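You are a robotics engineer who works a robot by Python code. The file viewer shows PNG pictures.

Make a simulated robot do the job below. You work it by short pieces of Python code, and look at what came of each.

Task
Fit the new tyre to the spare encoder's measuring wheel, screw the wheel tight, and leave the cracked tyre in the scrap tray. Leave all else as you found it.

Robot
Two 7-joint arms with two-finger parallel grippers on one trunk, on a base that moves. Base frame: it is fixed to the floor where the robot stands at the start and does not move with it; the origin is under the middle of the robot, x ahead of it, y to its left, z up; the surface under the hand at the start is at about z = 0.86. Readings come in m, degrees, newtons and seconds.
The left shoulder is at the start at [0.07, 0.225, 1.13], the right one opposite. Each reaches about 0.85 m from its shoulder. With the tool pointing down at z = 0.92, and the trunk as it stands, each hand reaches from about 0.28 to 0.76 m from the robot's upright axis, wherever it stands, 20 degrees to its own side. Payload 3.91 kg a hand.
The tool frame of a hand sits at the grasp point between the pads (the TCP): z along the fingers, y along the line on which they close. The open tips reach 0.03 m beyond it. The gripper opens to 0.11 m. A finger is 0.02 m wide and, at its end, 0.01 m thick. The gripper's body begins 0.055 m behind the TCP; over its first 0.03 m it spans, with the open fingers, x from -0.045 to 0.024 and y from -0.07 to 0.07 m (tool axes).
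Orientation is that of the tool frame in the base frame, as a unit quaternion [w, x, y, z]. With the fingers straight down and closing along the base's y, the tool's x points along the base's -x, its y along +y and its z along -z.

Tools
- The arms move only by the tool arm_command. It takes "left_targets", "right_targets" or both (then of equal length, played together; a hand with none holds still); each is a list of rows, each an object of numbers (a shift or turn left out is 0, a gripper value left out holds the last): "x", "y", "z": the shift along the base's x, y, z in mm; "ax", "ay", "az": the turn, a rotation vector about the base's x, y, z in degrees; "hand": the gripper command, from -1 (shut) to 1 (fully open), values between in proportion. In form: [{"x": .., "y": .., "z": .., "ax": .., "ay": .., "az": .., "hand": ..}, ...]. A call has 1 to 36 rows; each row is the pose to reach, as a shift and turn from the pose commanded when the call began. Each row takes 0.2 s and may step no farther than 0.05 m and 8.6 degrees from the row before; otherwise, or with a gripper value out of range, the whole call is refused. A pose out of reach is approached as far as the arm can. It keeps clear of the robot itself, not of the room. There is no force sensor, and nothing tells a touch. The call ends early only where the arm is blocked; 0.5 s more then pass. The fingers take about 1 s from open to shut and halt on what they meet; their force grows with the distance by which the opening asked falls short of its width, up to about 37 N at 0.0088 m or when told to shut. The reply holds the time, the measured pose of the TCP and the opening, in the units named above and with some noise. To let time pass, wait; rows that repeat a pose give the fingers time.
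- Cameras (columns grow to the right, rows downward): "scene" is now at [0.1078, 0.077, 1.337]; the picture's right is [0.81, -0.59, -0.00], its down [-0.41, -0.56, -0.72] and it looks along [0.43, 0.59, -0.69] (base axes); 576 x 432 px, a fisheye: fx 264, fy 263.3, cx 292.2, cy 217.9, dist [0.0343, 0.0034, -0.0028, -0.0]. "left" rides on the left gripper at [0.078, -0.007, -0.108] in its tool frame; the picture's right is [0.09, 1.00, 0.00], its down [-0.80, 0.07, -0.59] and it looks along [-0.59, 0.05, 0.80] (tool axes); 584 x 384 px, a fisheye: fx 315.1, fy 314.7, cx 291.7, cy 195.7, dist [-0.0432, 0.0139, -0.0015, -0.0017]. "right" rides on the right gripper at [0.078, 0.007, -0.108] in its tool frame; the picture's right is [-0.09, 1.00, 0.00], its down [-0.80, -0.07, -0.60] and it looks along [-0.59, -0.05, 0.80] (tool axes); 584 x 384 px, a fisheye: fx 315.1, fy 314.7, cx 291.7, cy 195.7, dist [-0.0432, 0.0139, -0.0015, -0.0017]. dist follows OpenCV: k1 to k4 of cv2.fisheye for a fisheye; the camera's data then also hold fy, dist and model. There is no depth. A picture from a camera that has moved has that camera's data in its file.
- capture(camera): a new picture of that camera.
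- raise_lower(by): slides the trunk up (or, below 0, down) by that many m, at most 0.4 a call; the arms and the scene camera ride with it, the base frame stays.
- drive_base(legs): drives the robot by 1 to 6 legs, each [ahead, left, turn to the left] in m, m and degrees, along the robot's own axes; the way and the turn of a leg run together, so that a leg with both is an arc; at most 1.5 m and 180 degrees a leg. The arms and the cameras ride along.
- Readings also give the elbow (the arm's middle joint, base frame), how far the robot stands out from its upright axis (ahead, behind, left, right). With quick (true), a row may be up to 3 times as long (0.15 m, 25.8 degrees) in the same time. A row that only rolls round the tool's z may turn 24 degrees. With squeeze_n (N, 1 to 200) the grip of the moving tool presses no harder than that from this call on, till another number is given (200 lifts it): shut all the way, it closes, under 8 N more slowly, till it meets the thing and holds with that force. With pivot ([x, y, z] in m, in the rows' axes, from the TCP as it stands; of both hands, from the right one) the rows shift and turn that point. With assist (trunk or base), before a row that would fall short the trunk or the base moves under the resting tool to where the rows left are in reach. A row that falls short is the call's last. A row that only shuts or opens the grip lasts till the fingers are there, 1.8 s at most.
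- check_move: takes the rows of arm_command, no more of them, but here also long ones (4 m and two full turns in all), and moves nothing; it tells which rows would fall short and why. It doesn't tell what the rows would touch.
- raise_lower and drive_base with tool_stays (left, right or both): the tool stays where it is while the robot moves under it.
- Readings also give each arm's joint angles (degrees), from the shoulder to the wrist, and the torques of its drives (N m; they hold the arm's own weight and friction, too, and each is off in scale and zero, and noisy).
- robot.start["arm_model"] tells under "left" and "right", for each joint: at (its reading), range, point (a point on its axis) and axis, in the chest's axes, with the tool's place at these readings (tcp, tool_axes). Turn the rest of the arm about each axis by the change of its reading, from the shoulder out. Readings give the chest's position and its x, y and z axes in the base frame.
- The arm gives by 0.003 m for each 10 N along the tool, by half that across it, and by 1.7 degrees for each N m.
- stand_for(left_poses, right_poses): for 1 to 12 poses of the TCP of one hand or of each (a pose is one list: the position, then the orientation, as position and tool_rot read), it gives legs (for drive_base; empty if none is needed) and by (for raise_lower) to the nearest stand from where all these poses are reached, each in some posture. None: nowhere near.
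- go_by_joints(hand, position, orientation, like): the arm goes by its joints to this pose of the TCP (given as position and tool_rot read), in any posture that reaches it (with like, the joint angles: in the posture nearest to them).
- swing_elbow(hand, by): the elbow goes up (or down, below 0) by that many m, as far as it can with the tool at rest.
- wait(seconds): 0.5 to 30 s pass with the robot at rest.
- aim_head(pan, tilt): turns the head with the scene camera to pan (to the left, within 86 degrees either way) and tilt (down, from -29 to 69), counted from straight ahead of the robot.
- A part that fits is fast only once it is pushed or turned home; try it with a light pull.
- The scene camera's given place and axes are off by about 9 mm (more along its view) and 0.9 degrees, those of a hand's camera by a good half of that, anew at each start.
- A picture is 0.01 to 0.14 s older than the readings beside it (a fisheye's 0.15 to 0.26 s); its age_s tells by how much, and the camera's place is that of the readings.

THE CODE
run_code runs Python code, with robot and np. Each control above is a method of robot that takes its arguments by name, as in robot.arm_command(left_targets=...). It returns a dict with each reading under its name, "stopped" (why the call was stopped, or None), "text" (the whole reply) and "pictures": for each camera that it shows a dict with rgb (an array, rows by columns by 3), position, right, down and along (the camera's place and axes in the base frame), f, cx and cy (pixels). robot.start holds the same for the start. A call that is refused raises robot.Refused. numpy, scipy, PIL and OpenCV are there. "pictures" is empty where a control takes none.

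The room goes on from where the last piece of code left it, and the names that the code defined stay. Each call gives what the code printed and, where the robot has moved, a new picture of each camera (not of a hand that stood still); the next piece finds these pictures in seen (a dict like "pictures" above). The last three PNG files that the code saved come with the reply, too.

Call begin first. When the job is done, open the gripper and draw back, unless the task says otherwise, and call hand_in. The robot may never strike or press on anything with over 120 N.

Request:
begin()

```text
The code runs in /workdir/runs/start0.
t: 0.0
left_position: [0.3279, 0.4244, 1.0992]
left_tool_rot: [-0.001, 0.0, 1.0, -0.001]
left_gripper_width: 0.11
left_joint angles: [16.3, 137.1, -2.6, 115.0, -83.8, 47.9, 109.6]
left_joint torques: [5.53, 9.64, 4.3, -5.35, -0.07, -0.09, -0.06]
left_elbow: [0.0293, 0.4312, 1.3453]
right_position: [0.4394, 0.0603, 1.1773]
right_tool_rot: [-0.001, 0.0, 1.0, -0.001]
right_gripper_width: 0.1099
right_joint angles: [162.8, -8.7, -133.6, 80.9, -36.3, 78.8, -169.1]
right_joint torques: [11.45, 8.45, 1.04, -7.86, 0.13, -0.04, -0.17]
right_elbow: [0.1708, -0.165, 1.4073]
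trunk travel left (down, up): [-0.625, 0.315]
robot x, y, heading: [0.0, 0.004, -0.1]
stands out: [0.485, 0.265, 0.508, 0.285]
chest position: [0.0031, 0.0022, 1.1282]
chest axes: [[1.0, 0.0, -0.0027], [0.0, 1.0, -0.0021], [0.0027, 0.0021, 1.0]]
head pan, tilt: [53.8, 43.4]
at 0 s; pictures: scene, right, left
```

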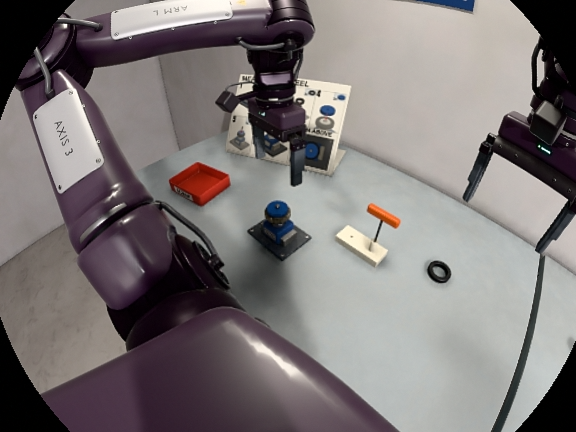

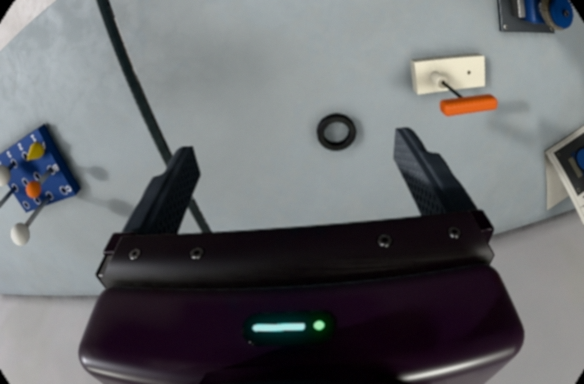

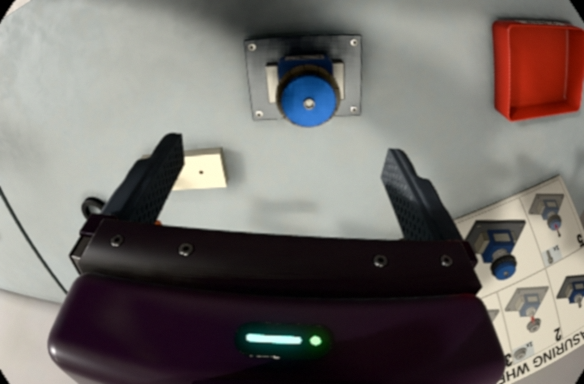

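```python
import cv2, json
from PIL import Image
from scipy.spatial.transform import Rotation as R
print(robot.start.keys())
for k,v in robot.start['pictures'].items():
    print(k,{a:(b if a!='rgb' else b.shape) for a,b in v.items()})
print(robot.start['arm_model'])
def save(p,name,box=None,s=2):
    im=p['rgb'] if isinstance(p,dict) else p
    if box: im=im[box[1]:box[3],box[0]:box[2]]
    im=cv2.resize(im,None,fx=s,fy=s,interpolation=cv2.INTER_CUBIC)
    Image.fromarray(im).save(name)
P=robot.start['pictures']
save(P['scene'],'a.png',(150,50,470,300),4)
save(P['left'],'b.png',None,2)
```

```text
dict_keys(['stopped', 'text', 't', 'left_position', 'left_tool_rot', 'left_gripper_width', 'left_joint angles', 'left_joint torques', 'left_elbow', 'right_position', 'right_tool_rot', 'right_gripper_width', 'right_joint angles', 'right_joint torques', 'right_elbow', 'trunk travel left (down, up)', 'robot x, y, heading', 'stands out', 'chest position', 'chest axes', 'head pan, tilt', 'pictures', 'arm_model'])
scene {'position': array([0.1078, 0.077 , 1.337 ]), 'right': array([ 0.807 , -0.5905, -0.0009]), 'down': array([-0.4075, -0.5559, -0.7245]), 'along': array([ 0.4273,  0.5851, -0.6893]), 'f': 264.0, 'cx': 292.2, 'cy': 217.9, 'fy': 263.3, 'dist': array([ 0.0343,  0.0034, -0.0028, -0.    ]), 'model': 'fisheye', 'age_s': 0.21, 'rgb': (432, 576, 3)}
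right {'position': array([0.36  , 0.069 , 1.2852]), 'right': array([ 8.90e-02,  9.96e-01, -6.00e-04]), 'down': array([ 0.8021, -0.0713,  0.593 ]), 'along': array([ 0.5906, -0.0533, -0.8052]), 'f': 315.1, 'cx': 291.7, 'cy': 195.7, 'fy': 314.7, 'dist': array([-0.0432,  0.0139, -0.0015, -0.0017]), 'model': 'fisheye', 'age_s': 0.165, 'rgb': (384, 584, 3)}
left {'position': array([0.2521, 0.4156, 1.2064]), 'right': array([-0.0885,  0.9961, -0.001 ]), 'down': array([0.8019, 0.0718, 0.5931]), 'along': array([ 0.5908,  0.0517, -0.8052]), 'f': 315.1, 'cx': 291.7, 'cy': 195.7, 'fy': 314.7, 'dist': array([-0.0432,  0.0139, -0.0015, -0.0017]), 'model': 'fisheye', 'age_s': 0.231, 'rgb': (384, 584, 3)}
{'left': {'at': [16.25, 137.12, -2.56, 115.04, -83.83, 47.94, 109.58], 'range': [[-66.0, 170.0], [-23.0, 147.0], [-147.0, 147.0], [2.0, 144.0], [-84.0, 84.0], [-115.0, 115.0], [-172.0, 172.0]], 'point': [[0.067, 0.1526, 0.0007], [0.067, 0.2226, 0.0008], [0.0484, 0.2837, 0.0642], [0.0242, 0.427, 0.2172], [0.3033, 0.366, 0.2125], [0.3222, 0.4186, 0.1625], [0.3224, 0.4187, 0.1075]], 'axis': [[0.0, -1.0, -0.0021], [0.9593, -0.0006, 0.2824], [0.2069, -0.679, -0.7044], [0.1491, 0.7334, -0.6632], [-0.2217, -0.6288, -0.7453], [-0.942, 0.3355, -0.0028], [-0.0041, -0.0031, 1.0]], 'slides': [False, False, False, False, False, False, False], 'tcp': [0.323, 0.4192, -0.0275], 'tool_axes': [[-1.0, 0.0004, -0.0041], [0.0004, 1.0, 0.0031], [0.0041, 0.0031, -1.0]]}, 'right': {'at': [162.76, -8.74, -133.63, 80.86, -36.28, 78.76, -169.13], 'range': [[-66.0, 170.0], [-23.0, 147.0], [-147.0, 147.0], [2.0, 144.0], [-84.0, 84.0], [-115.0, 115.0], [-172.0, 172.0]], 'point': [[0.067, -0.1574, 0.0], [0.067, -0.2274, -0.0001], [0.0931, -0.2139, 0.085], [0.1667, -0.1681, 0.2773], [0.3601, 0.0409, 0.2535], [0.4324,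 0.0548, 0.2393], [0.4326, 0.0549, 0.1843]], 'axis': [[0.0, -1.0, -0.0021], [0.9558, 0.0006, -0.2939], [0.2905, 0.1499, 0.9451], [-0.7226, 0.6818, 0.1139], [0.1871, 0.0342, 0.9817], [-0.1887, 0.982, 0.0017], [0.0043, 0.0026, -1.0]], 'slides': [False, False, False, False, False, False, False], 'tcp': [0.4332, 0.0553, 0.0493], 'tool_axes': [[-1.0, -0.0002, -0.0043], [-0.0002, 1.0, 0.0026], [0.0043, 0.0026, -1.0]]}}
at 0 s; pictures: a.png, b.png
```

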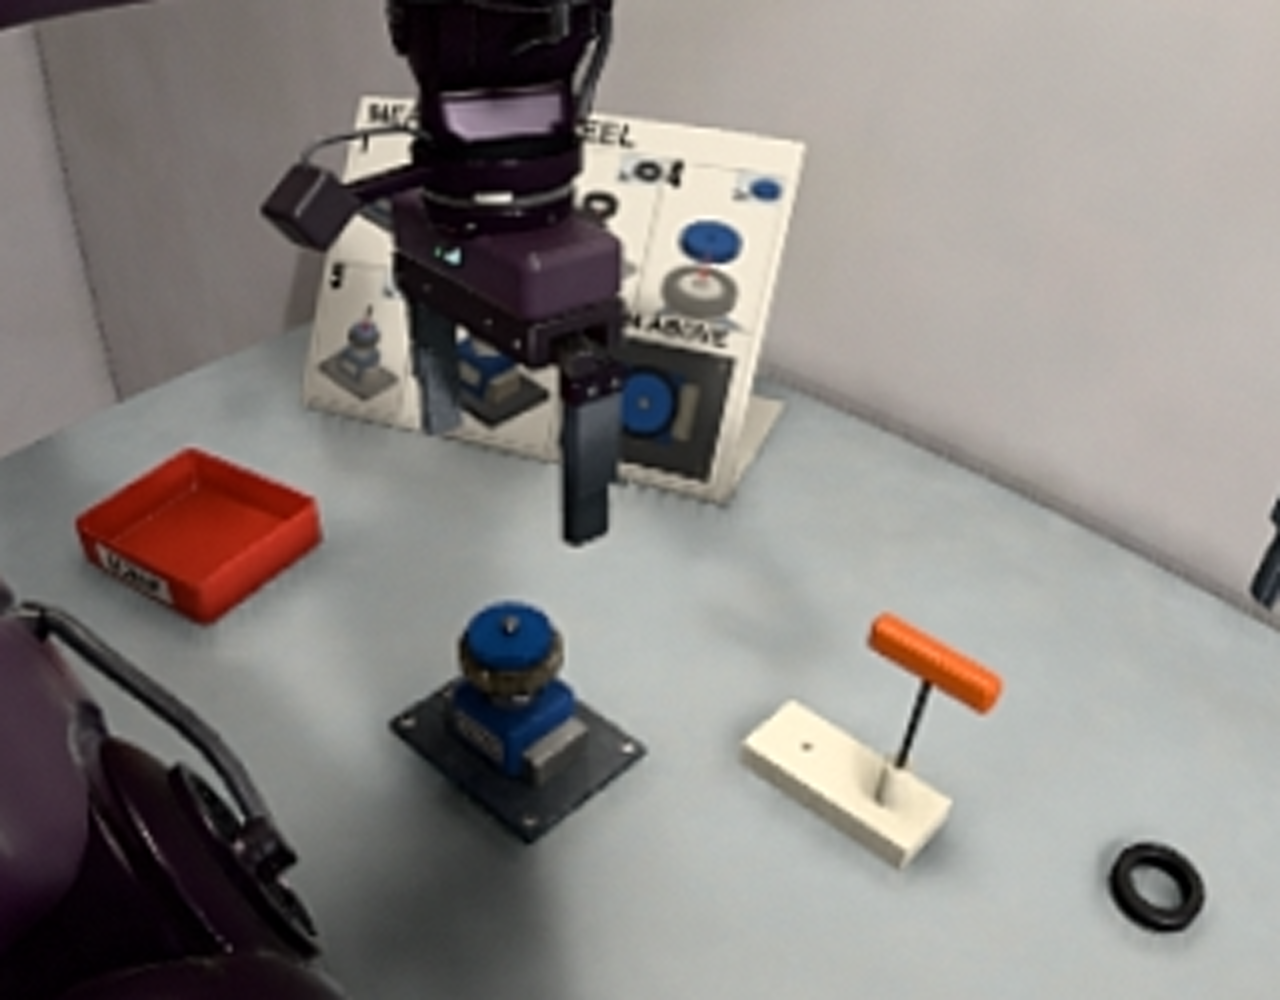

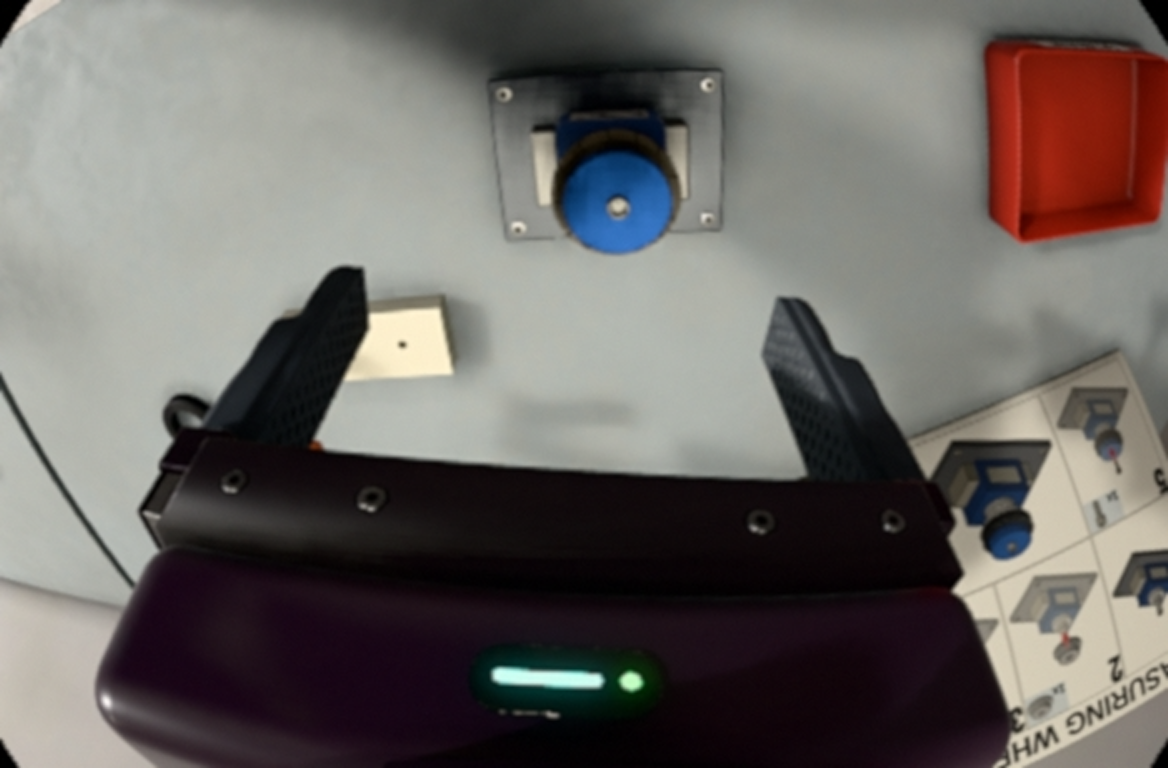

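```python
def ray(p,u,v):
    K=np.array([[p['f'],0,p['cx']],[0,p['fy'],p['cy']],[0,0,1]])
    x=(u-p['cx'])/p['f']; y=(v-p['cy'])/p['fy']
    td=np.hypot(x,y); k=p['dist']; th=td
    for i in range(20):
        f=th*(1+k[0]*th**2+k[1]*th**4+k[2]*th**6+k[3]*th**8)-td
        df=1+3*k[0]*th**2+5*k[1]*th**4+7*k[2]*th**6+9*k[3]*th**8
        th-=f/df
    s=np.sin(th)/td if td>1e-9 else 1
    d=x*s*np.array(p['right'])+y*s*np.array(p['down'])+np.cos(th)*np.array(p['along'])
    return np.array(p['position']),d/np.linalg.norm(d)
def onz(p,u,v,z):
    o,d=ray(p,u,v); return o+d*(z-o[2])/d[2]
def proj(p,X):
    X=np.atleast_2d(X)-np.array(p['position'])
    x=X@np.array(p['right']); y=X@np.array(p['down']); z=X@np.array(p['along'])
    r=np.hypot(x,y); th=np.arctan2(r,z); k=p['dist']
    td=th*(1+k[0]*th**2+k[1]*th**4+k[2]*th**6+k[3]*th**8)
    s=td/np.maximum(r,1e-12)
    return np.stack([p['cx']+p['f']*x*s,p['cy']+p['fy']*y*s],1)
def tri(obs):
    A=np.zeros((3,3));b=np.zeros(3);L=[]
    for p,u,v in obs:
        o,d=ray(p,u,v);M=np.eye(3)-np.outer(d,d);A+=M;b+=M@o;L.append((o,M))
    X=np.linalg.solve(A,b)
    return X,[round(float(np.linalg.norm(M@(X-o)))*1000,2) for o,M in L]
np.set_printoptions(precision=4,suppress=True)
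s=P['scene'];l=P['left'];r_=P['right']
S=lambda x,y:(s,150+x/4,50+y/4)
print('screw',tri([S(510,622),(l,309,103.5)]))
print('hole',tri([S(807,746),(l,201,172),(r_,469,73)]))
print('tyre',tri([S(1157,885),(r_,336,132)]))
print('handle',tri([S(935,665),(r_,469,105)]))
for n,a in dict(cardBL=(305,408),cardBR=(722,500),tray=(200,560),plate1=(388,722),plate2=(530,842),plate3=(648,750)).items():
    print(n,onz(*S(*a),0.86))
```

```text
screw (array([0.3328, 0.4365, 0.9715]), [0.94, 0.94])
hole (array([0.4609, 0.3208, 0.8847]), [5.34, 0.75, 5.78])
tyre (array([0.5474, 0.1193, 0.8882]), [5.46, 5.46])
handle (array([0.4735, 0.2638, 0.9858]), [5.44, 5.44])
cardBL [0.4163 0.9182 0.86  ]
cardBR [0.6214 0.5711 0.86  ]
tray [0.2478 0.7516 0.86  ]
plate1 [0.2844 0.512  0.86  ]
plate2 [0.3033 0.382  0.86  ]
plate3 [0.4014 0.3972 0.86  ]
at 0 s; pictures: none, as the robot has not moved
```

```python
last=robot.start
def q2R(q): return R.from_quat([q[1],q[2],q[3],q[0]])
def R2q(r):
    q=r.as_quat(); return [float(q[3]),float(q[0]),float(q[1]),float(q[2])]
DOWN=q2R([0,0,1,0])
def Rz(a): return R.from_euler('z',a,degrees=True)
def Ry(a): return R.from_euler('y',a,degrees=True)
def Rx(a): return R.from_euler('x',a,degrees=True)
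def pose(h): return np.array(last[h+'_position']),q2R(last[h+'_tool_rot'])
def mkrows(dp,dr,step=0.03,astep=7,hand=None,nmin=1):
    rv=dr if isinstance(dr,np.ndarray) else dr.as_rotvec(degrees=True)
    n=max(nmin,int(np.ceil(np.linalg.norm(dp)/step)),int(np.ceil(np.linalg.norm(rv)/astep)))
    rows=[]
    for i in range(1,n+1):
        f=i/n
        r=dict(x=dp[0]*f*1e3,y=dp[1]*f*1e3,z=dp[2]*f*1e3,ax=rv[0]*f,ay=rv[1]*f,az=rv[2]*f)
        r={k:float(v) for k,v in r.items()}
        if hand is not None: r['hand']=hand
        rows.append(r)
    return rows
def status(h):
    p,r=pose(h)
    e=(r*DOWN.inv()).as_euler('ZYX',degrees=True)
    print(h,'t',last['t'],'p',p,'ypr',e.round(1),'w',last[h+'_gripper_width'],'q',last[h+'_joint angles'],'stop',last['stopped'])
def cmd(h,rows,**kw):
    global last
    last=robot.arm_command(**{h+'_targets':rows},**kw)
    if last['stopped']: print('STOPPED',last['stopped'])
    return last
def goto(h,p=None,r=None,step=0.03,astep=7,hand=None,verbose=True,**kw):
    p0,r0=pose(h)
    dp=np.zeros(3) if p is None else np.array(p)-p0
    dr=R.identity() if r is None else r*r0.inv()
    cmd(h,mkrows(dp,dr,step,astep,hand),**kw)
    if verbose: status(h)
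def rel(h,d=(0,0,0),rv=(0,0,0),step=0.03,astep=7,hand=None,verbose=True,**kw):
    cmd(h,mkrows(np.array(d,float),np.array(rv,float),step,astep,hand),**kw)
    if verbose: status(h)
def check(h,p,r):
    p0,r0=pose(h)
    return robot.check_move(**{h+'_targets':mkrows(np.array(p)-p0,r*r0.inv())})['text']
rc=Rz(30)*Ry(-45)*DOWN
print(rc.as_matrix())
print(check('left',[0.40,0.66,1.16],rc))
```

```text
[[-0.6124 -0.5     0.6124]
 [-0.3536  0.866   0.3536]
 [-0.7071  0.     -0.7071]]
every row is in reach
at 0 s; pictures: scene
```

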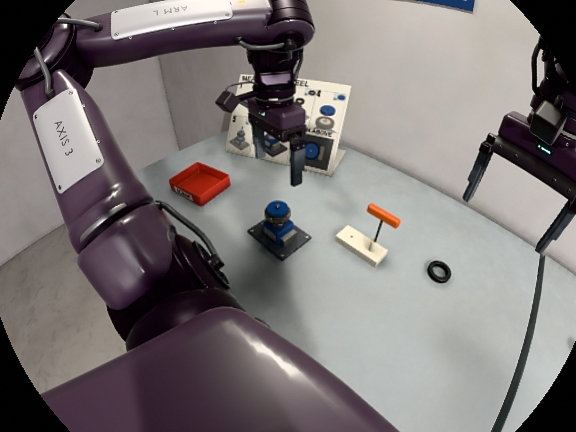

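```python
goto('left',[0.40,0.66,1.17],rc)
p=robot.capture(camera='left')['pictures']['left']
save(p['rgb'][::-1,::-1],'a.png',None,2.5)
```

```text
left t 3.1 p [0.4017 0.6594 1.1705] ypr [ 29.8 -45.    0.1] w 0.11 q [39.4, 126.5, -27.2, 94.8, -60.2, 13.2, 117.3] stop None
at 3 s; pictures: scene, left, a.png
```

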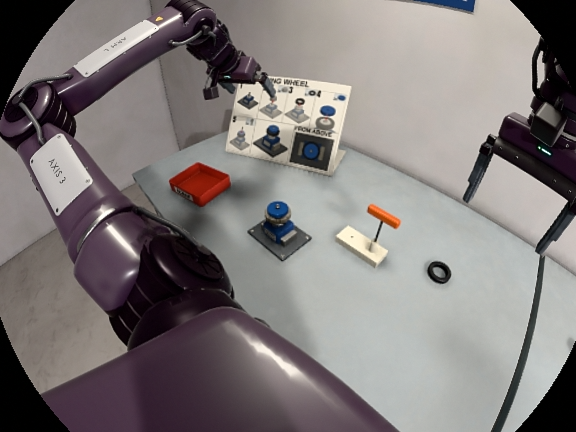

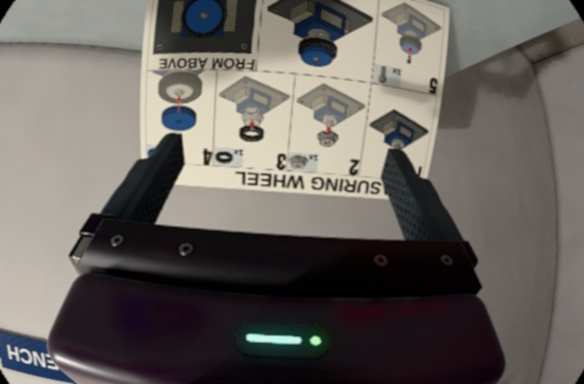

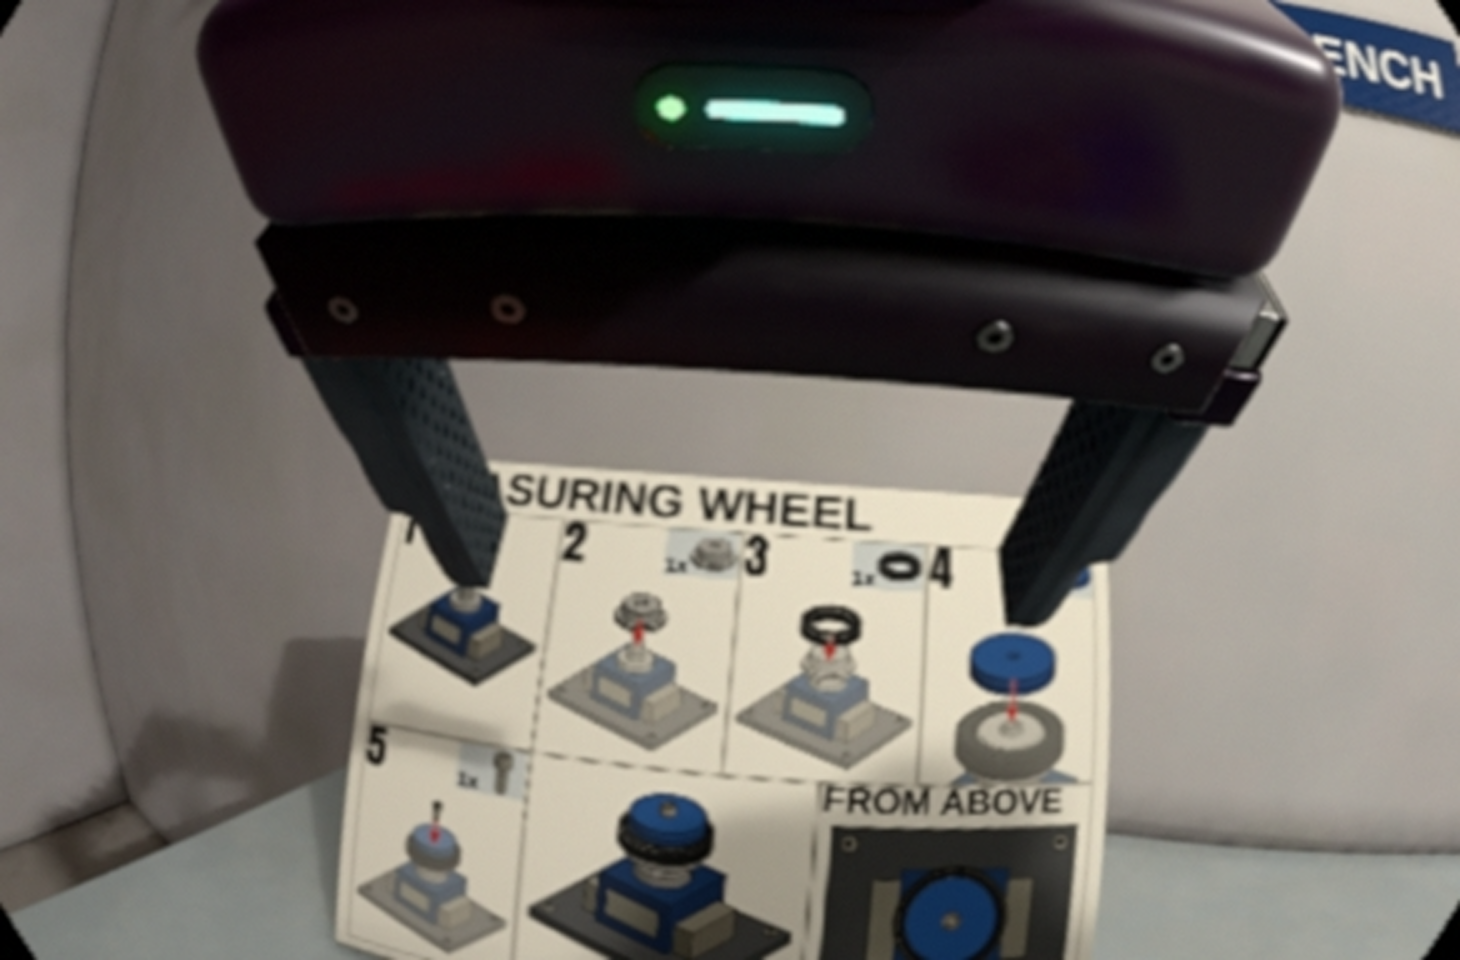

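```python
s2=seen['scene'];l2=seen['left']
save(s2,'a.png',(210,60,370,190),7)
F=lambda x,y:(l2,583-x/2.5,383-y/2.5)
print(tri([F(337,940),(s2,226,152)]))
print(tri([F(930,543),(s2,318,88)]))
print(tri([F(1012,660),(s2,328,110)]))
print(tri([F(950,920),(s2,311,151)]))
```

```text
(array([0.4228, 0.9271, 0.8562]), [4.4, 4.4])
(array([0.6698, 0.7086, 1.1028]), [2.41, 2.41])
(array([0.6679, 0.6546, 1.0472]), [0.7, 0.7])
(array([0.5968, 0.6428, 0.9276]), [3.06, 3.06])
at 3 s; pictures: a.png
```

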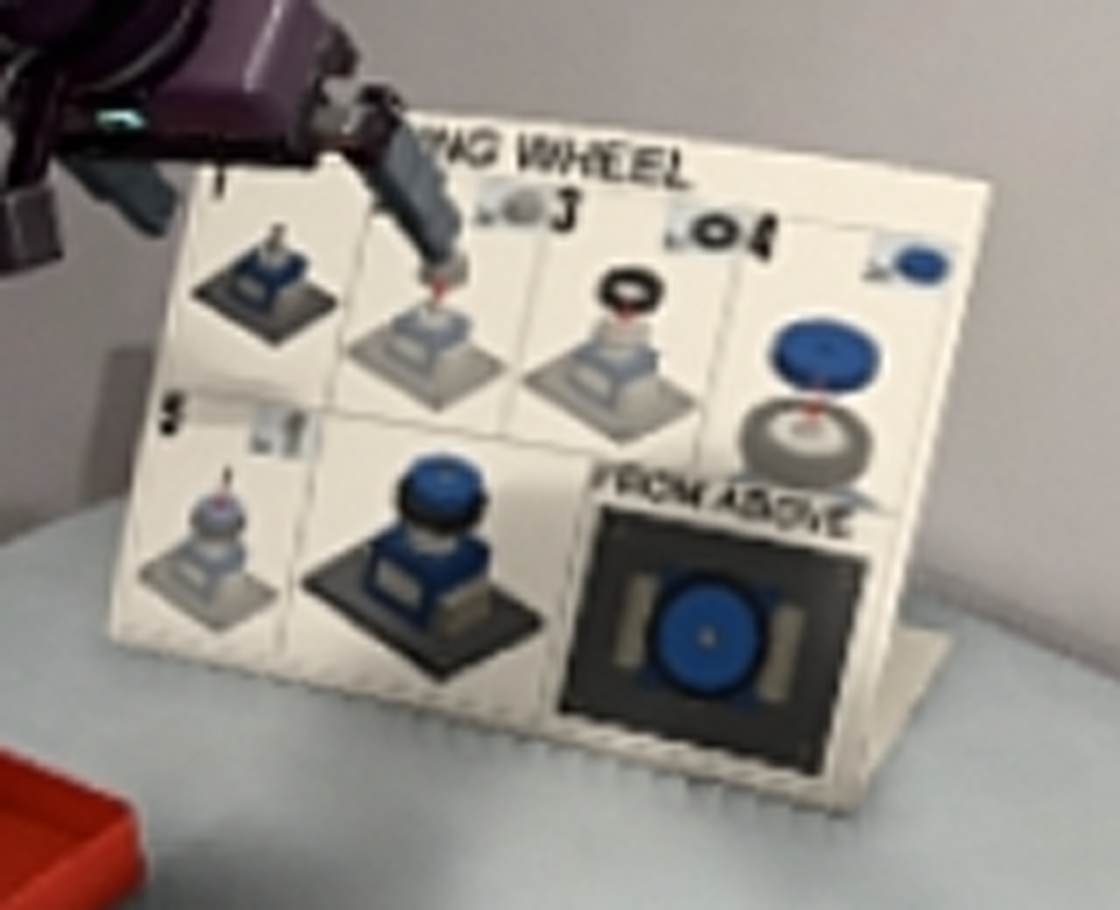

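```python
goto('left',[0.535,0.715,1.11],rc)
def cap(c): return robot.capture(camera=c)['pictures'][c]
def avg(c,n=4):
    ps=[cap(c) for i in range(n)]
    p=dict(ps[-1]); p['rgb']=np.mean([q['rgb'] for q in ps],0).round().astype(np.uint8)
    p['rgbf']=np.mean([q['rgb'] for q in ps],0)
    for k in ['position','right','down','along']: p[k]=np.mean([q[k] for q in ps],0)
    return p
p=avg('left')
save(p['rgb'][::-1,::-1],'a.png',(60,150,530,384),3)
```

```text
left t 4.9 p [0.5352 0.7148 1.1099] ypr [ 29.8 -45.    0.1] w 0.11 q [-8.8, 118.9, -0.1, 67.4, -46.2, 14.8, 117.6] stop None
at 5 s; pictures: scene, left, a.png
```

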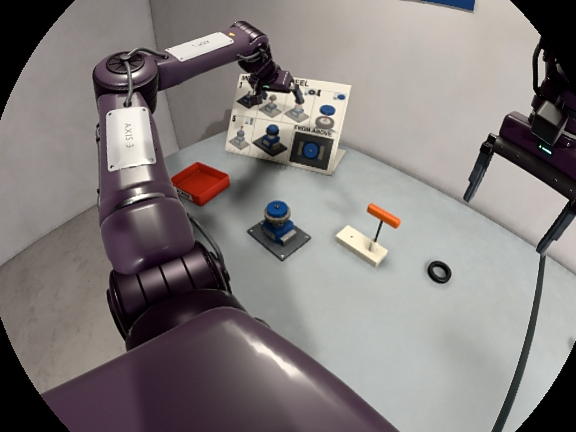

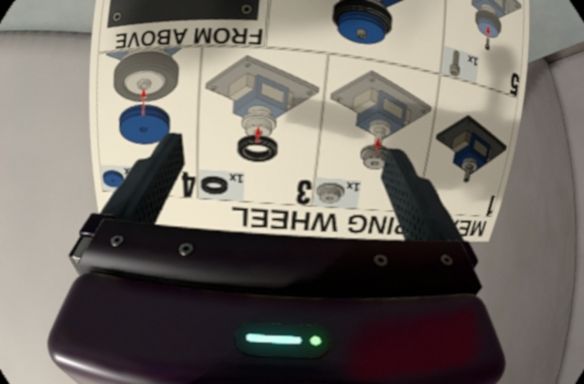

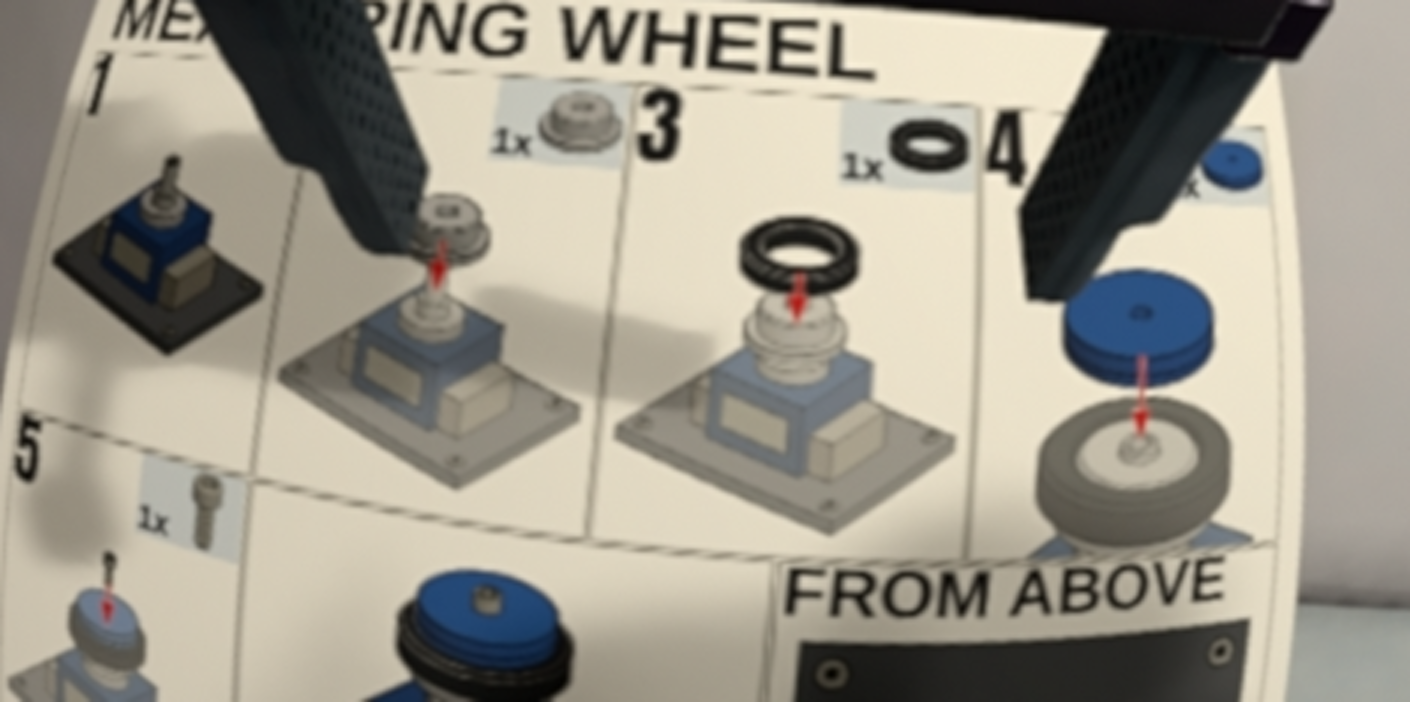

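```python
goto('left',[0.50,0.715,1.03],rc)
p=avg('left')
save(p['rgb'][::-1,::-1],'a.png',(60,150,530,384),3)
goto('left',[0.42,0.62,1.13],rc)
goto('left',[0.335,0.437,1.06],DOWN)
L1=avg('left')
save(L1,'b.png',(192,30,412,220),5)
```

```text
left t 6.4 p [0.4987 0.7141 1.0307] ypr [ 30.2 -44.9   0.3] w 0.11 q [12.4, 109.5, -19.9, 79.1, -43.6, 4.1, 114.1] stop None
left t 8.7 p [0.4204 0.6192 1.1295] ypr [ 30.4 -45.4  -0.4] w 0.11 q [38.3, 128.0, -30.8, 104.9, -53.3, 8.5, 126.7] stop None
left t 11.5 p [0.3345 0.4385 1.0585] ypr [-0.2  0.3 -0.2] w 0.11 q [14.7, 138.4, -10.4, 117.0, -73.1, 45.1, 112.4] stop None
at 12 s; pictures: scene, left, a.png, b.png
```

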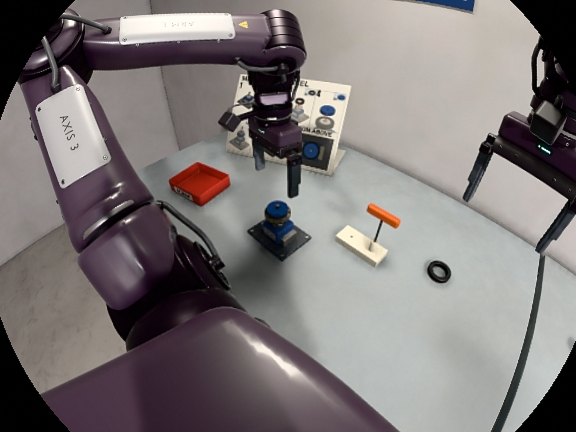

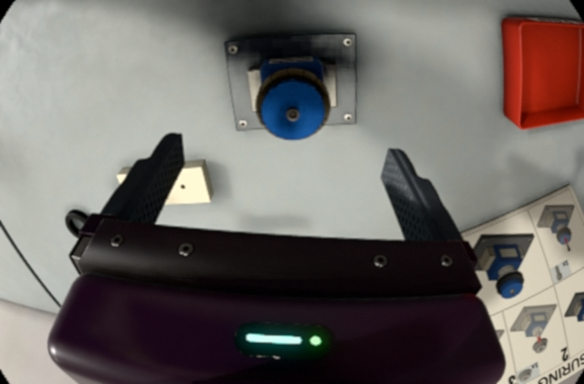

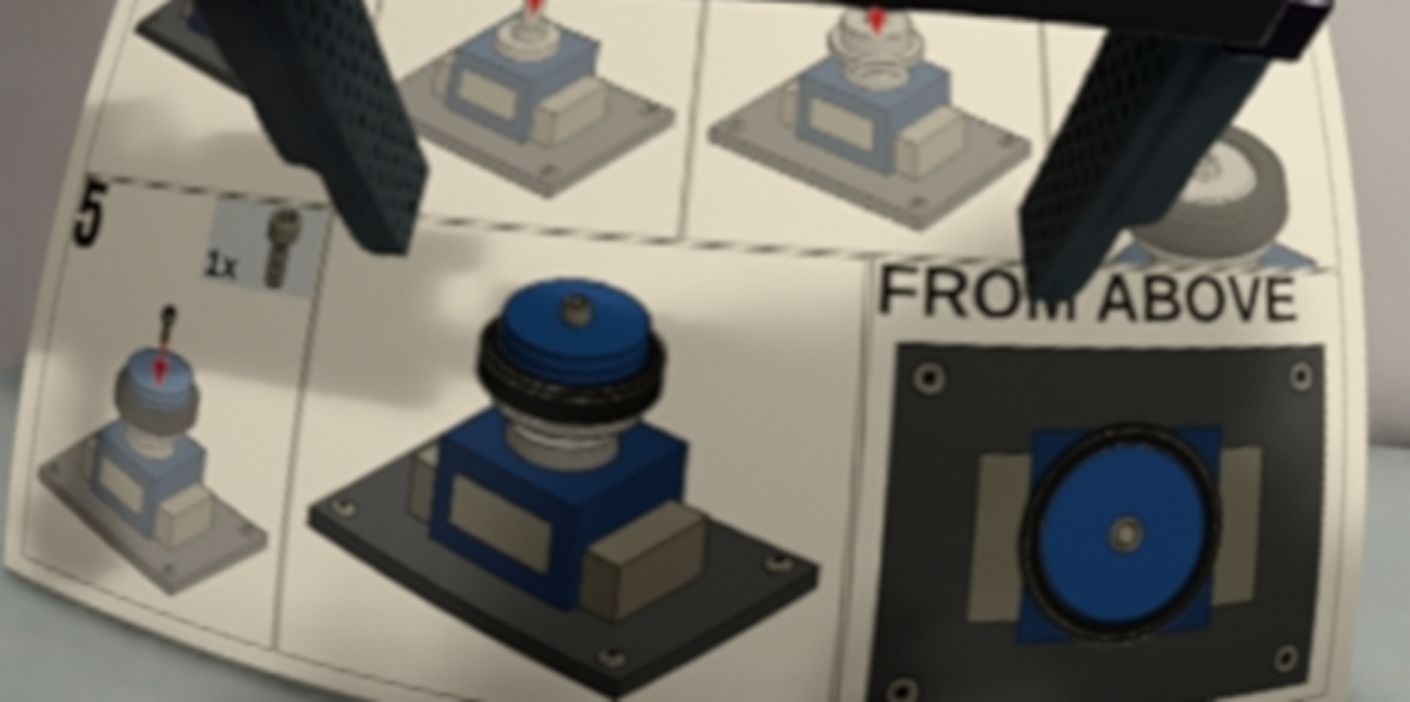

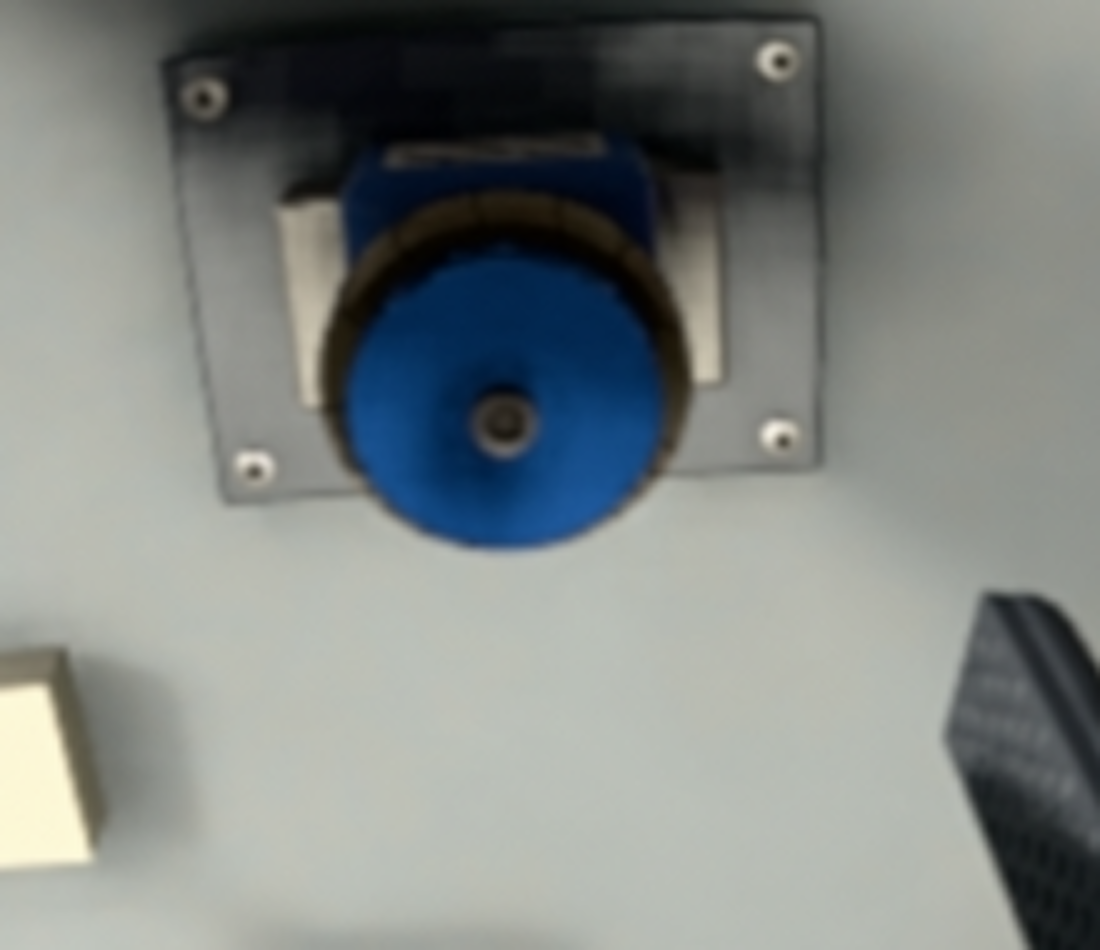

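```python
ims=[]
for pan,tilt in [(0,55),(-50,45),(85,60)]:
    last=robot.aim_head(pan=pan,tilt=tilt)
    p=cap('scene'); ims.append(p)
    save(p,'s%d.png'%len(ims),None,1.6)
print(onz(s2,133,175,0.86))
print(last['text'])
```

```text
[0.065  1.0177 0.86  ]
t: 17.3
left_position: [0.3346, 0.4385, 1.0585]
left_tool_rot: [-0.003, 0.002, 1.0, -0.002]
left_gripper_width: 0.11
left_joint angles: [14.7, 138.4, -10.4, 117.0, -73.1, 45.1, 112.4]
left_joint torques: [5.73, 10.12, 4.3, -5.21, -0.09, -0.07, -0.07]
left_elbow: [0.0337, 0.429, 1.3487]
right_position: [0.4403, 0.0605, 1.1763]
right_tool_rot: [-0.001, 0.0, 1.0, -0.001]
right_gripper_width: 0.1099
right_joint angles: [162.8, -8.8, -133.7, 80.8, -36.3, 78.9, -169.2]
right_joint torques: [11.35, 8.19, 1.15, -7.74, 0.14, -0.04, -0.18]
right_elbow: [0.1707, -0.1646, 1.4067]
trunk travel left (down, up): [-0.625, 0.315]
robot x, y, heading: [0.0, 0.004, -0.1]
stands out: [0.485, 0.265, 0.509, 0.285]
chest position: [0.0022, 0.0027, 1.1295]
chest axes: [[1.0, 0.0, -0.0027], [0.0, 1.0, -0.0022], [0.0027, 0.0022, 1.0]]
head pan, tilt: [85.0, 60.0]
at 17 s; pictures: scene, s1.png, s2.png, s3.png
```

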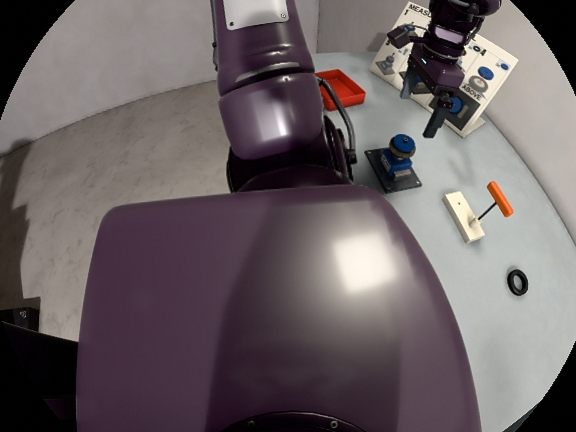

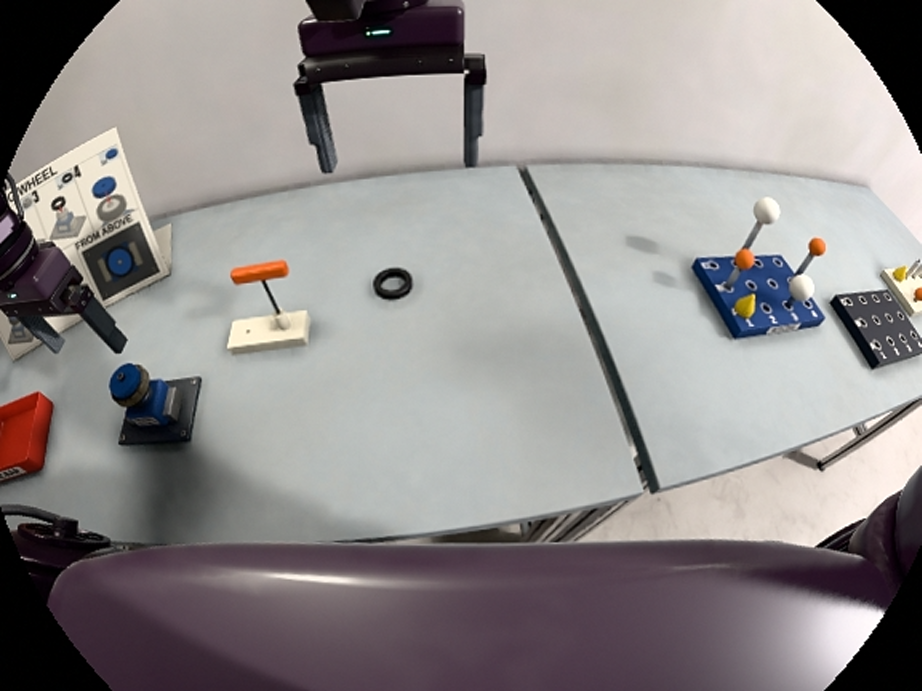

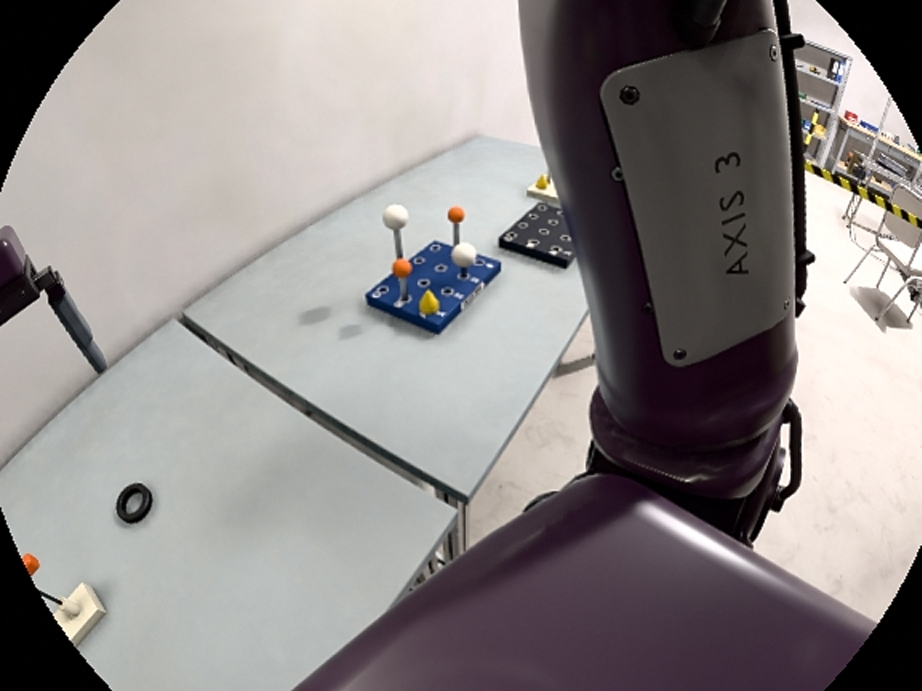

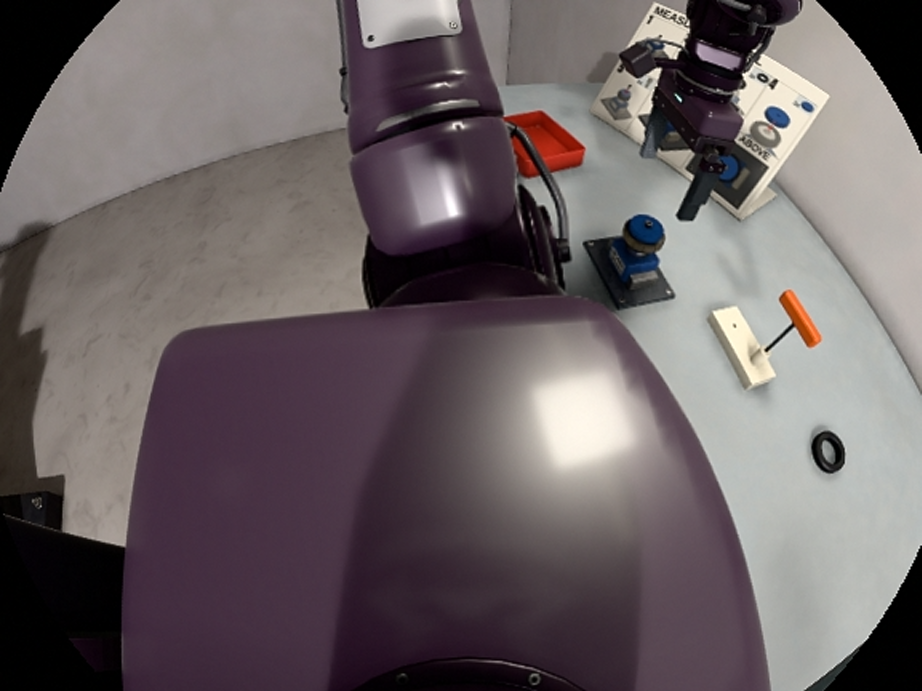

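```python
a=ims[0]
for uv in [(642,490),(500,522),(340,540),(522,167),(330,177)]:
    print(onz(a,uv[0]/1.6,uv[1]/1.6,0.86))
print('tyre',onz(a,393/1.6,283/1.6,0.867))
AM=robot.start['arm_model']
def chest():
    return np.array(last['chest position']),np.array(last['chest axes']).T
def fk(h,q,ch=None):
    m=AM[h]; T=np.eye(4); pts=[]
    for i in range(7):
        ax=np.array(m['axis'][i]);ax/=np.linalg.norm(ax);pt=np.array(m['point'][i])
        pts.append((T@np.r_[pt,1])[:3])
        Rr=R.from_rotvec(ax*np.radians(q[i]-m['at'][i])).as_matrix()
        Ti=np.eye(4);Ti[:3,:3]=Rr;Ti[:3,3]=pt-Rr@pt
        T=T@Ti
    p=(T@np.r_[m['tcp'],1])[:3]; Rt=T[:3,:3]@np.array(m['tool_axes']).T
    c,A=ch if ch is not None else chest()
    return c+A@p,R.from_matrix(A@Rt),np.array([c+A@x for x in pts])
for h in ['left','right']:
    p,r,pts=fk(h,last[h+'_joint angles']); print(p,last[h+'_position'],R2q(r),last[h+'_tool_rot'],pts)
from scipy.optimize import least_squares
def ik(h,p,r,q0,ch=None,w=0.002):
    rg=np.array(AM[h]['range'])
    def res(q):
        pp,rr,_=fk(h,q,ch)
        return np.r_[(pp-p)*1000,(rr*r.inv()).as_rotvec(degrees=True)*2,w*(q-q0)]
    s=least_squares(res,np.clip(q0,rg[:,0]+1,rg[:,1]-1),bounds=(rg[:,0],rg[:,1]),max_nfev=60)
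    return s.x,np.linalg.norm(s.fun[:6])
```

```text
[ 0.2545 -0.2001  0.86  ]
[ 0.2263 -0.0331  0.86  ]
[0.2011 0.1397 0.86  ]
[ 0.9172 -0.1119  0.86  ]
[0.8936 0.2896 0.86  ]
tyre [0.5693 0.1131 0.867 ]
[0.3307 0.437  1.0606] [0.3346, 0.4385, 1.0585] [-0.002378565836320862, 0.003261976031840283, 0.9999907945263343, -0.0014535472199241287] [-0.003, 0.002, 1.0, -0.002] [[0.0692 0.1553 1.1297]
 [0.0692 0.2253 1.1296]
 [0.0521 0.2851 1.1947]
 [0.0319 0.4273 1.3493]
 [0.3113 0.3887 1.3038]
 [0.3316 0.4375 1.2506]
 [0.3313 0.4373 1.1956]]
[0.4355 0.0579 1.1778] [0.4403, 0.0605, 1.1763] [0.00040569461082930885, -5.905003262654989e-05, 0.9999998496491441, -0.00036417944129163513] [-0.001, 0.0, 1.0, -0.001] [[ 0.0692 -0.1547  1.1297]
 [ 0.0692 -0.2247  1.1297]
 [ 0.0955 -0.2109  1.2147]
 [ 0.1695 -0.1645  1.4067]
 [ 0.363   0.0442  1.3821]
 [ 0.4353  0.058   1.3678]
 [ 0.4353  0.0579  1.3128]]
at 17 s; pictures: none, as the robot has not moved
```

```python
def side(az,tilt):
    # tool z at azimuth az, tilted down by tilt, tool x (camera) up
    z=np.array([np.cos(np.radians(az))*np.cos(np.radians(tilt)),np.sin(np.radians(az))*np.cos(np.radians(tilt)),-np.sin(np.radians(tilt))])
    x=np.array([0,0,1.])-z*z[2];x/=np.linalg.norm(x)
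    return R.from_matrix(np.stack([x,np.cross(z,x),z],1))
rng=np.random.default_rng(0)
def margin(h,q):
    rg=np.array(AM[h]['range']); return np.minimum(q-rg[:,0],rg[:,1]-q).min()
def sols(h,p,r,ch,n=10):
    rg=np.array(AM[h]['range']);out=[]
    for i in range(n):
        q0=rng.uniform(rg[:,0],rg[:,1])
        q,e=ik(h,p,r,q0,ch)
        if e<0.5: out.append((margin(h,q),q,fk(h,q,ch)[2]))
    out.sort(key=lambda x:-x[0]); return out
import time
t0=time.time()
ch=(np.array([-0.10,0.33,1.13]),Rz(9).as_matrix())
for az in [-80,-60,-40,-20]:
    o=sols('left',np.array([0.333,0.437,0.95]),side(az,10),ch,12)
    print(az)
    for m,q,pts in o[:4]: print('  ',round(m),q.round(0),'elbow',pts[3],'wrist',pts[5])
print(time.time()-t0)
```

```text
-80
   34 [  31.   51.  -36.  110.  -48.   30. -133.] elbow [0.0118 0.8013 0.9698] wrist [0.3006 0.6213 0.983 ]
   33 [  36.   54.  -43.  111.  -41.   32. -130.] elbow [0.0131 0.8126 0.9889] wrist [0.3006 0.6213 0.983 ]
   32 [  62.   63.  -79.  112.  -17.   36. -119.] elbow [0.0265 0.8373 1.0623] wrist [0.3007 0.6213 0.983 ]
   32 [  69.   63.  -88.  112.  -12.   36. -117.] elbow [0.031  0.839  1.0776] wrist [0.3007 0.6213 0.983 ]
-60
   20 [  11.   50.  -22.  124.  -37.    7. -129.] elbow [-0.0481  0.7901  0.9379] wrist [0.2396 0.5991 0.983 ]
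   19 [  73.   69. -100.  125.    3.   12. -112.] elbow [0.0046 0.8495 1.0927] wrist [0.2396 0.5991 0.983 ]
   3 [ 109.   59. -144.  125.   24.   10. -104.] elbow [0.0497 0.8341 1.1699] wrist [0.2396 0.5991 0.983 ]
-40
   10 [  80.   67. -116.  134.   21.  -16. -115.] elbow [0.0171 0.8469 1.0998] wrist [0.1898 0.5574 0.983 ]
   10 [  58.   69.  -92.  134.   13.  -15. -118.] elbow [-0.0059  0.847   1.065 ] wrist [0.1898 0.5574 0.983 ]
   0 [ -66.  132.   23.  133.   44.  -21. -105.] elbow [0.0916 0.8054 1.1993] wrist [0.1898 0.5574 0.983 ]
   0 [ -66.  132.   23.  133.   44.  -21. -105.] elbow [0.0916 0.8054 1.1993] wrist [0.1898 0.5574 0.983 ]
-20
   7 [  78.   52. -125.  137.   53.  -44. -132.] elbow [0.084  0.8144 1.0796] wrist [0.1572 0.5011 0.983 ]
   7 [  68.   55. -115.  137.   49.  -43. -135.] elbow [0.0631 0.8197 1.0542] wrist [0.1572 0.5011 0.983 ]
   7 [  55.   57. -101.  137.   44.  -41. -139.] elbow [0.0387 0.8209 1.0257] wrist [0.1572 0.5011 0.983 ]
   6 [  53.   57.  -99.  138.   43.  -41. -139.] elbow [0.0342 0.8206 1.0206] wrist [0.1572 0.5011 0.983 ]
9.012786626815796
at 17 s; pictures: none, as the robot has not moved
```

```python
for zc in [1.13,1.25]:
  ch=(np.array([-0.10,0.33,zc]),Rz(9).as_matrix())
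  print('chest',zc)
  for nm,p in dict(screw=[0.333,0.437,1.09],key=[0.47,0.265,1.0],tyre=[0.56,0.115,0.89],wheel=[0.333,0.437,0.97],tray=[0.27,0.72,0.92]).items():
    o=sols('right',np.array(p),Rz(90)*DOWN,ch,6)
    print(nm)
    for m,q,pts in o[:2]: print('  ',round(m),q.round(0),'elbow',pts[3])
  o=sols('left',np.array([0.333,0.437,0.95]),side(-80,10),ch,6)
  for m,q,pts in o[:3]: print(' L ',round(m),q.round(0),'elbow',pts[3],'wrist',pts[5])
```

```text
chest 1.13
screw
   0 [ 135.    1. -107.   80.  -84.   47.   84.] elbow [0.214  0.1645 1.3373]
   0 [ 135.    1. -107.   80.  -84.   47.   84.] elbow [0.214  0.1645 1.3373]
key
   0 [ 139.   11. -147.   86.  -49.   50.   78.] elbow [0.2147 0.1007 1.3416]
tyre
   12 [107. -10. 126.  56.  72.  32. 143.] elbow [0.281  0.1949 1.2087]
   0 [ 101.   30. -112.   49.  -84.   18.   28.] elbow [0.2858 0.0273 1.1738]
wheel
   0 [114.   5. -99.  87. -84.  24.  91.] elbow [0.276  0.1528 1.2477]
   0 [114.   5. -99.  87. -84.  24.  91.] elbow [0.276  0.1528 1.2477]
tray
 L  32 [  49.   61.  -63.  112.  -27.   34. -124.] elbow [0.0195 0.8306 1.0327] wrist [0.3006 0.6213 0.983 ]
 L  0 [-66. 133.  28. 111.  35.  33. -95.] elbow [0.096  0.8017 1.2019] wrist [0.3007 0.6213 0.983 ]
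chest 1.25
screw
   10 [ 122.    4. -109.   90.  -74.   32.   95.] elbow [0.2578 0.1563 1.4022]
   0 [114.   5. -99.  87. -84.  24.  91.] elbow [0.276  0.1528 1.3677]
key
   2 [ 101.   27. -105.   77.  -82.   12.   59.] elbow [0.2899 0.0434 1.2965]
tyre
   0 [ 55.  14.  10.  34. -84. -91. -14.] elbow [0.2597 0.0813 1.0991]
   0 [ 76.  27. -75.  34. -84. -14.  14.] elbow [0.2862 0.0417 1.1865]
wheel
   8 [ 100.    4. -106.   87.  -76.   11.   92.] elbow [0.2953 0.1593 1.2988]
tray
 L  26 [  77.   52. -121.   99.   14.   39. -117.] elbow [0.085  0.813  1.1961] wrist [0.3007 0.6213 0.983 ]
 L  11 [  86.   47. -136.   98.   29.   37. -109.] elbow [0.1107 0.8    1.2213] wrist [0.3007 0.6213 0.983 ]
at 17 s; pictures: none, as the robot has not moved
```

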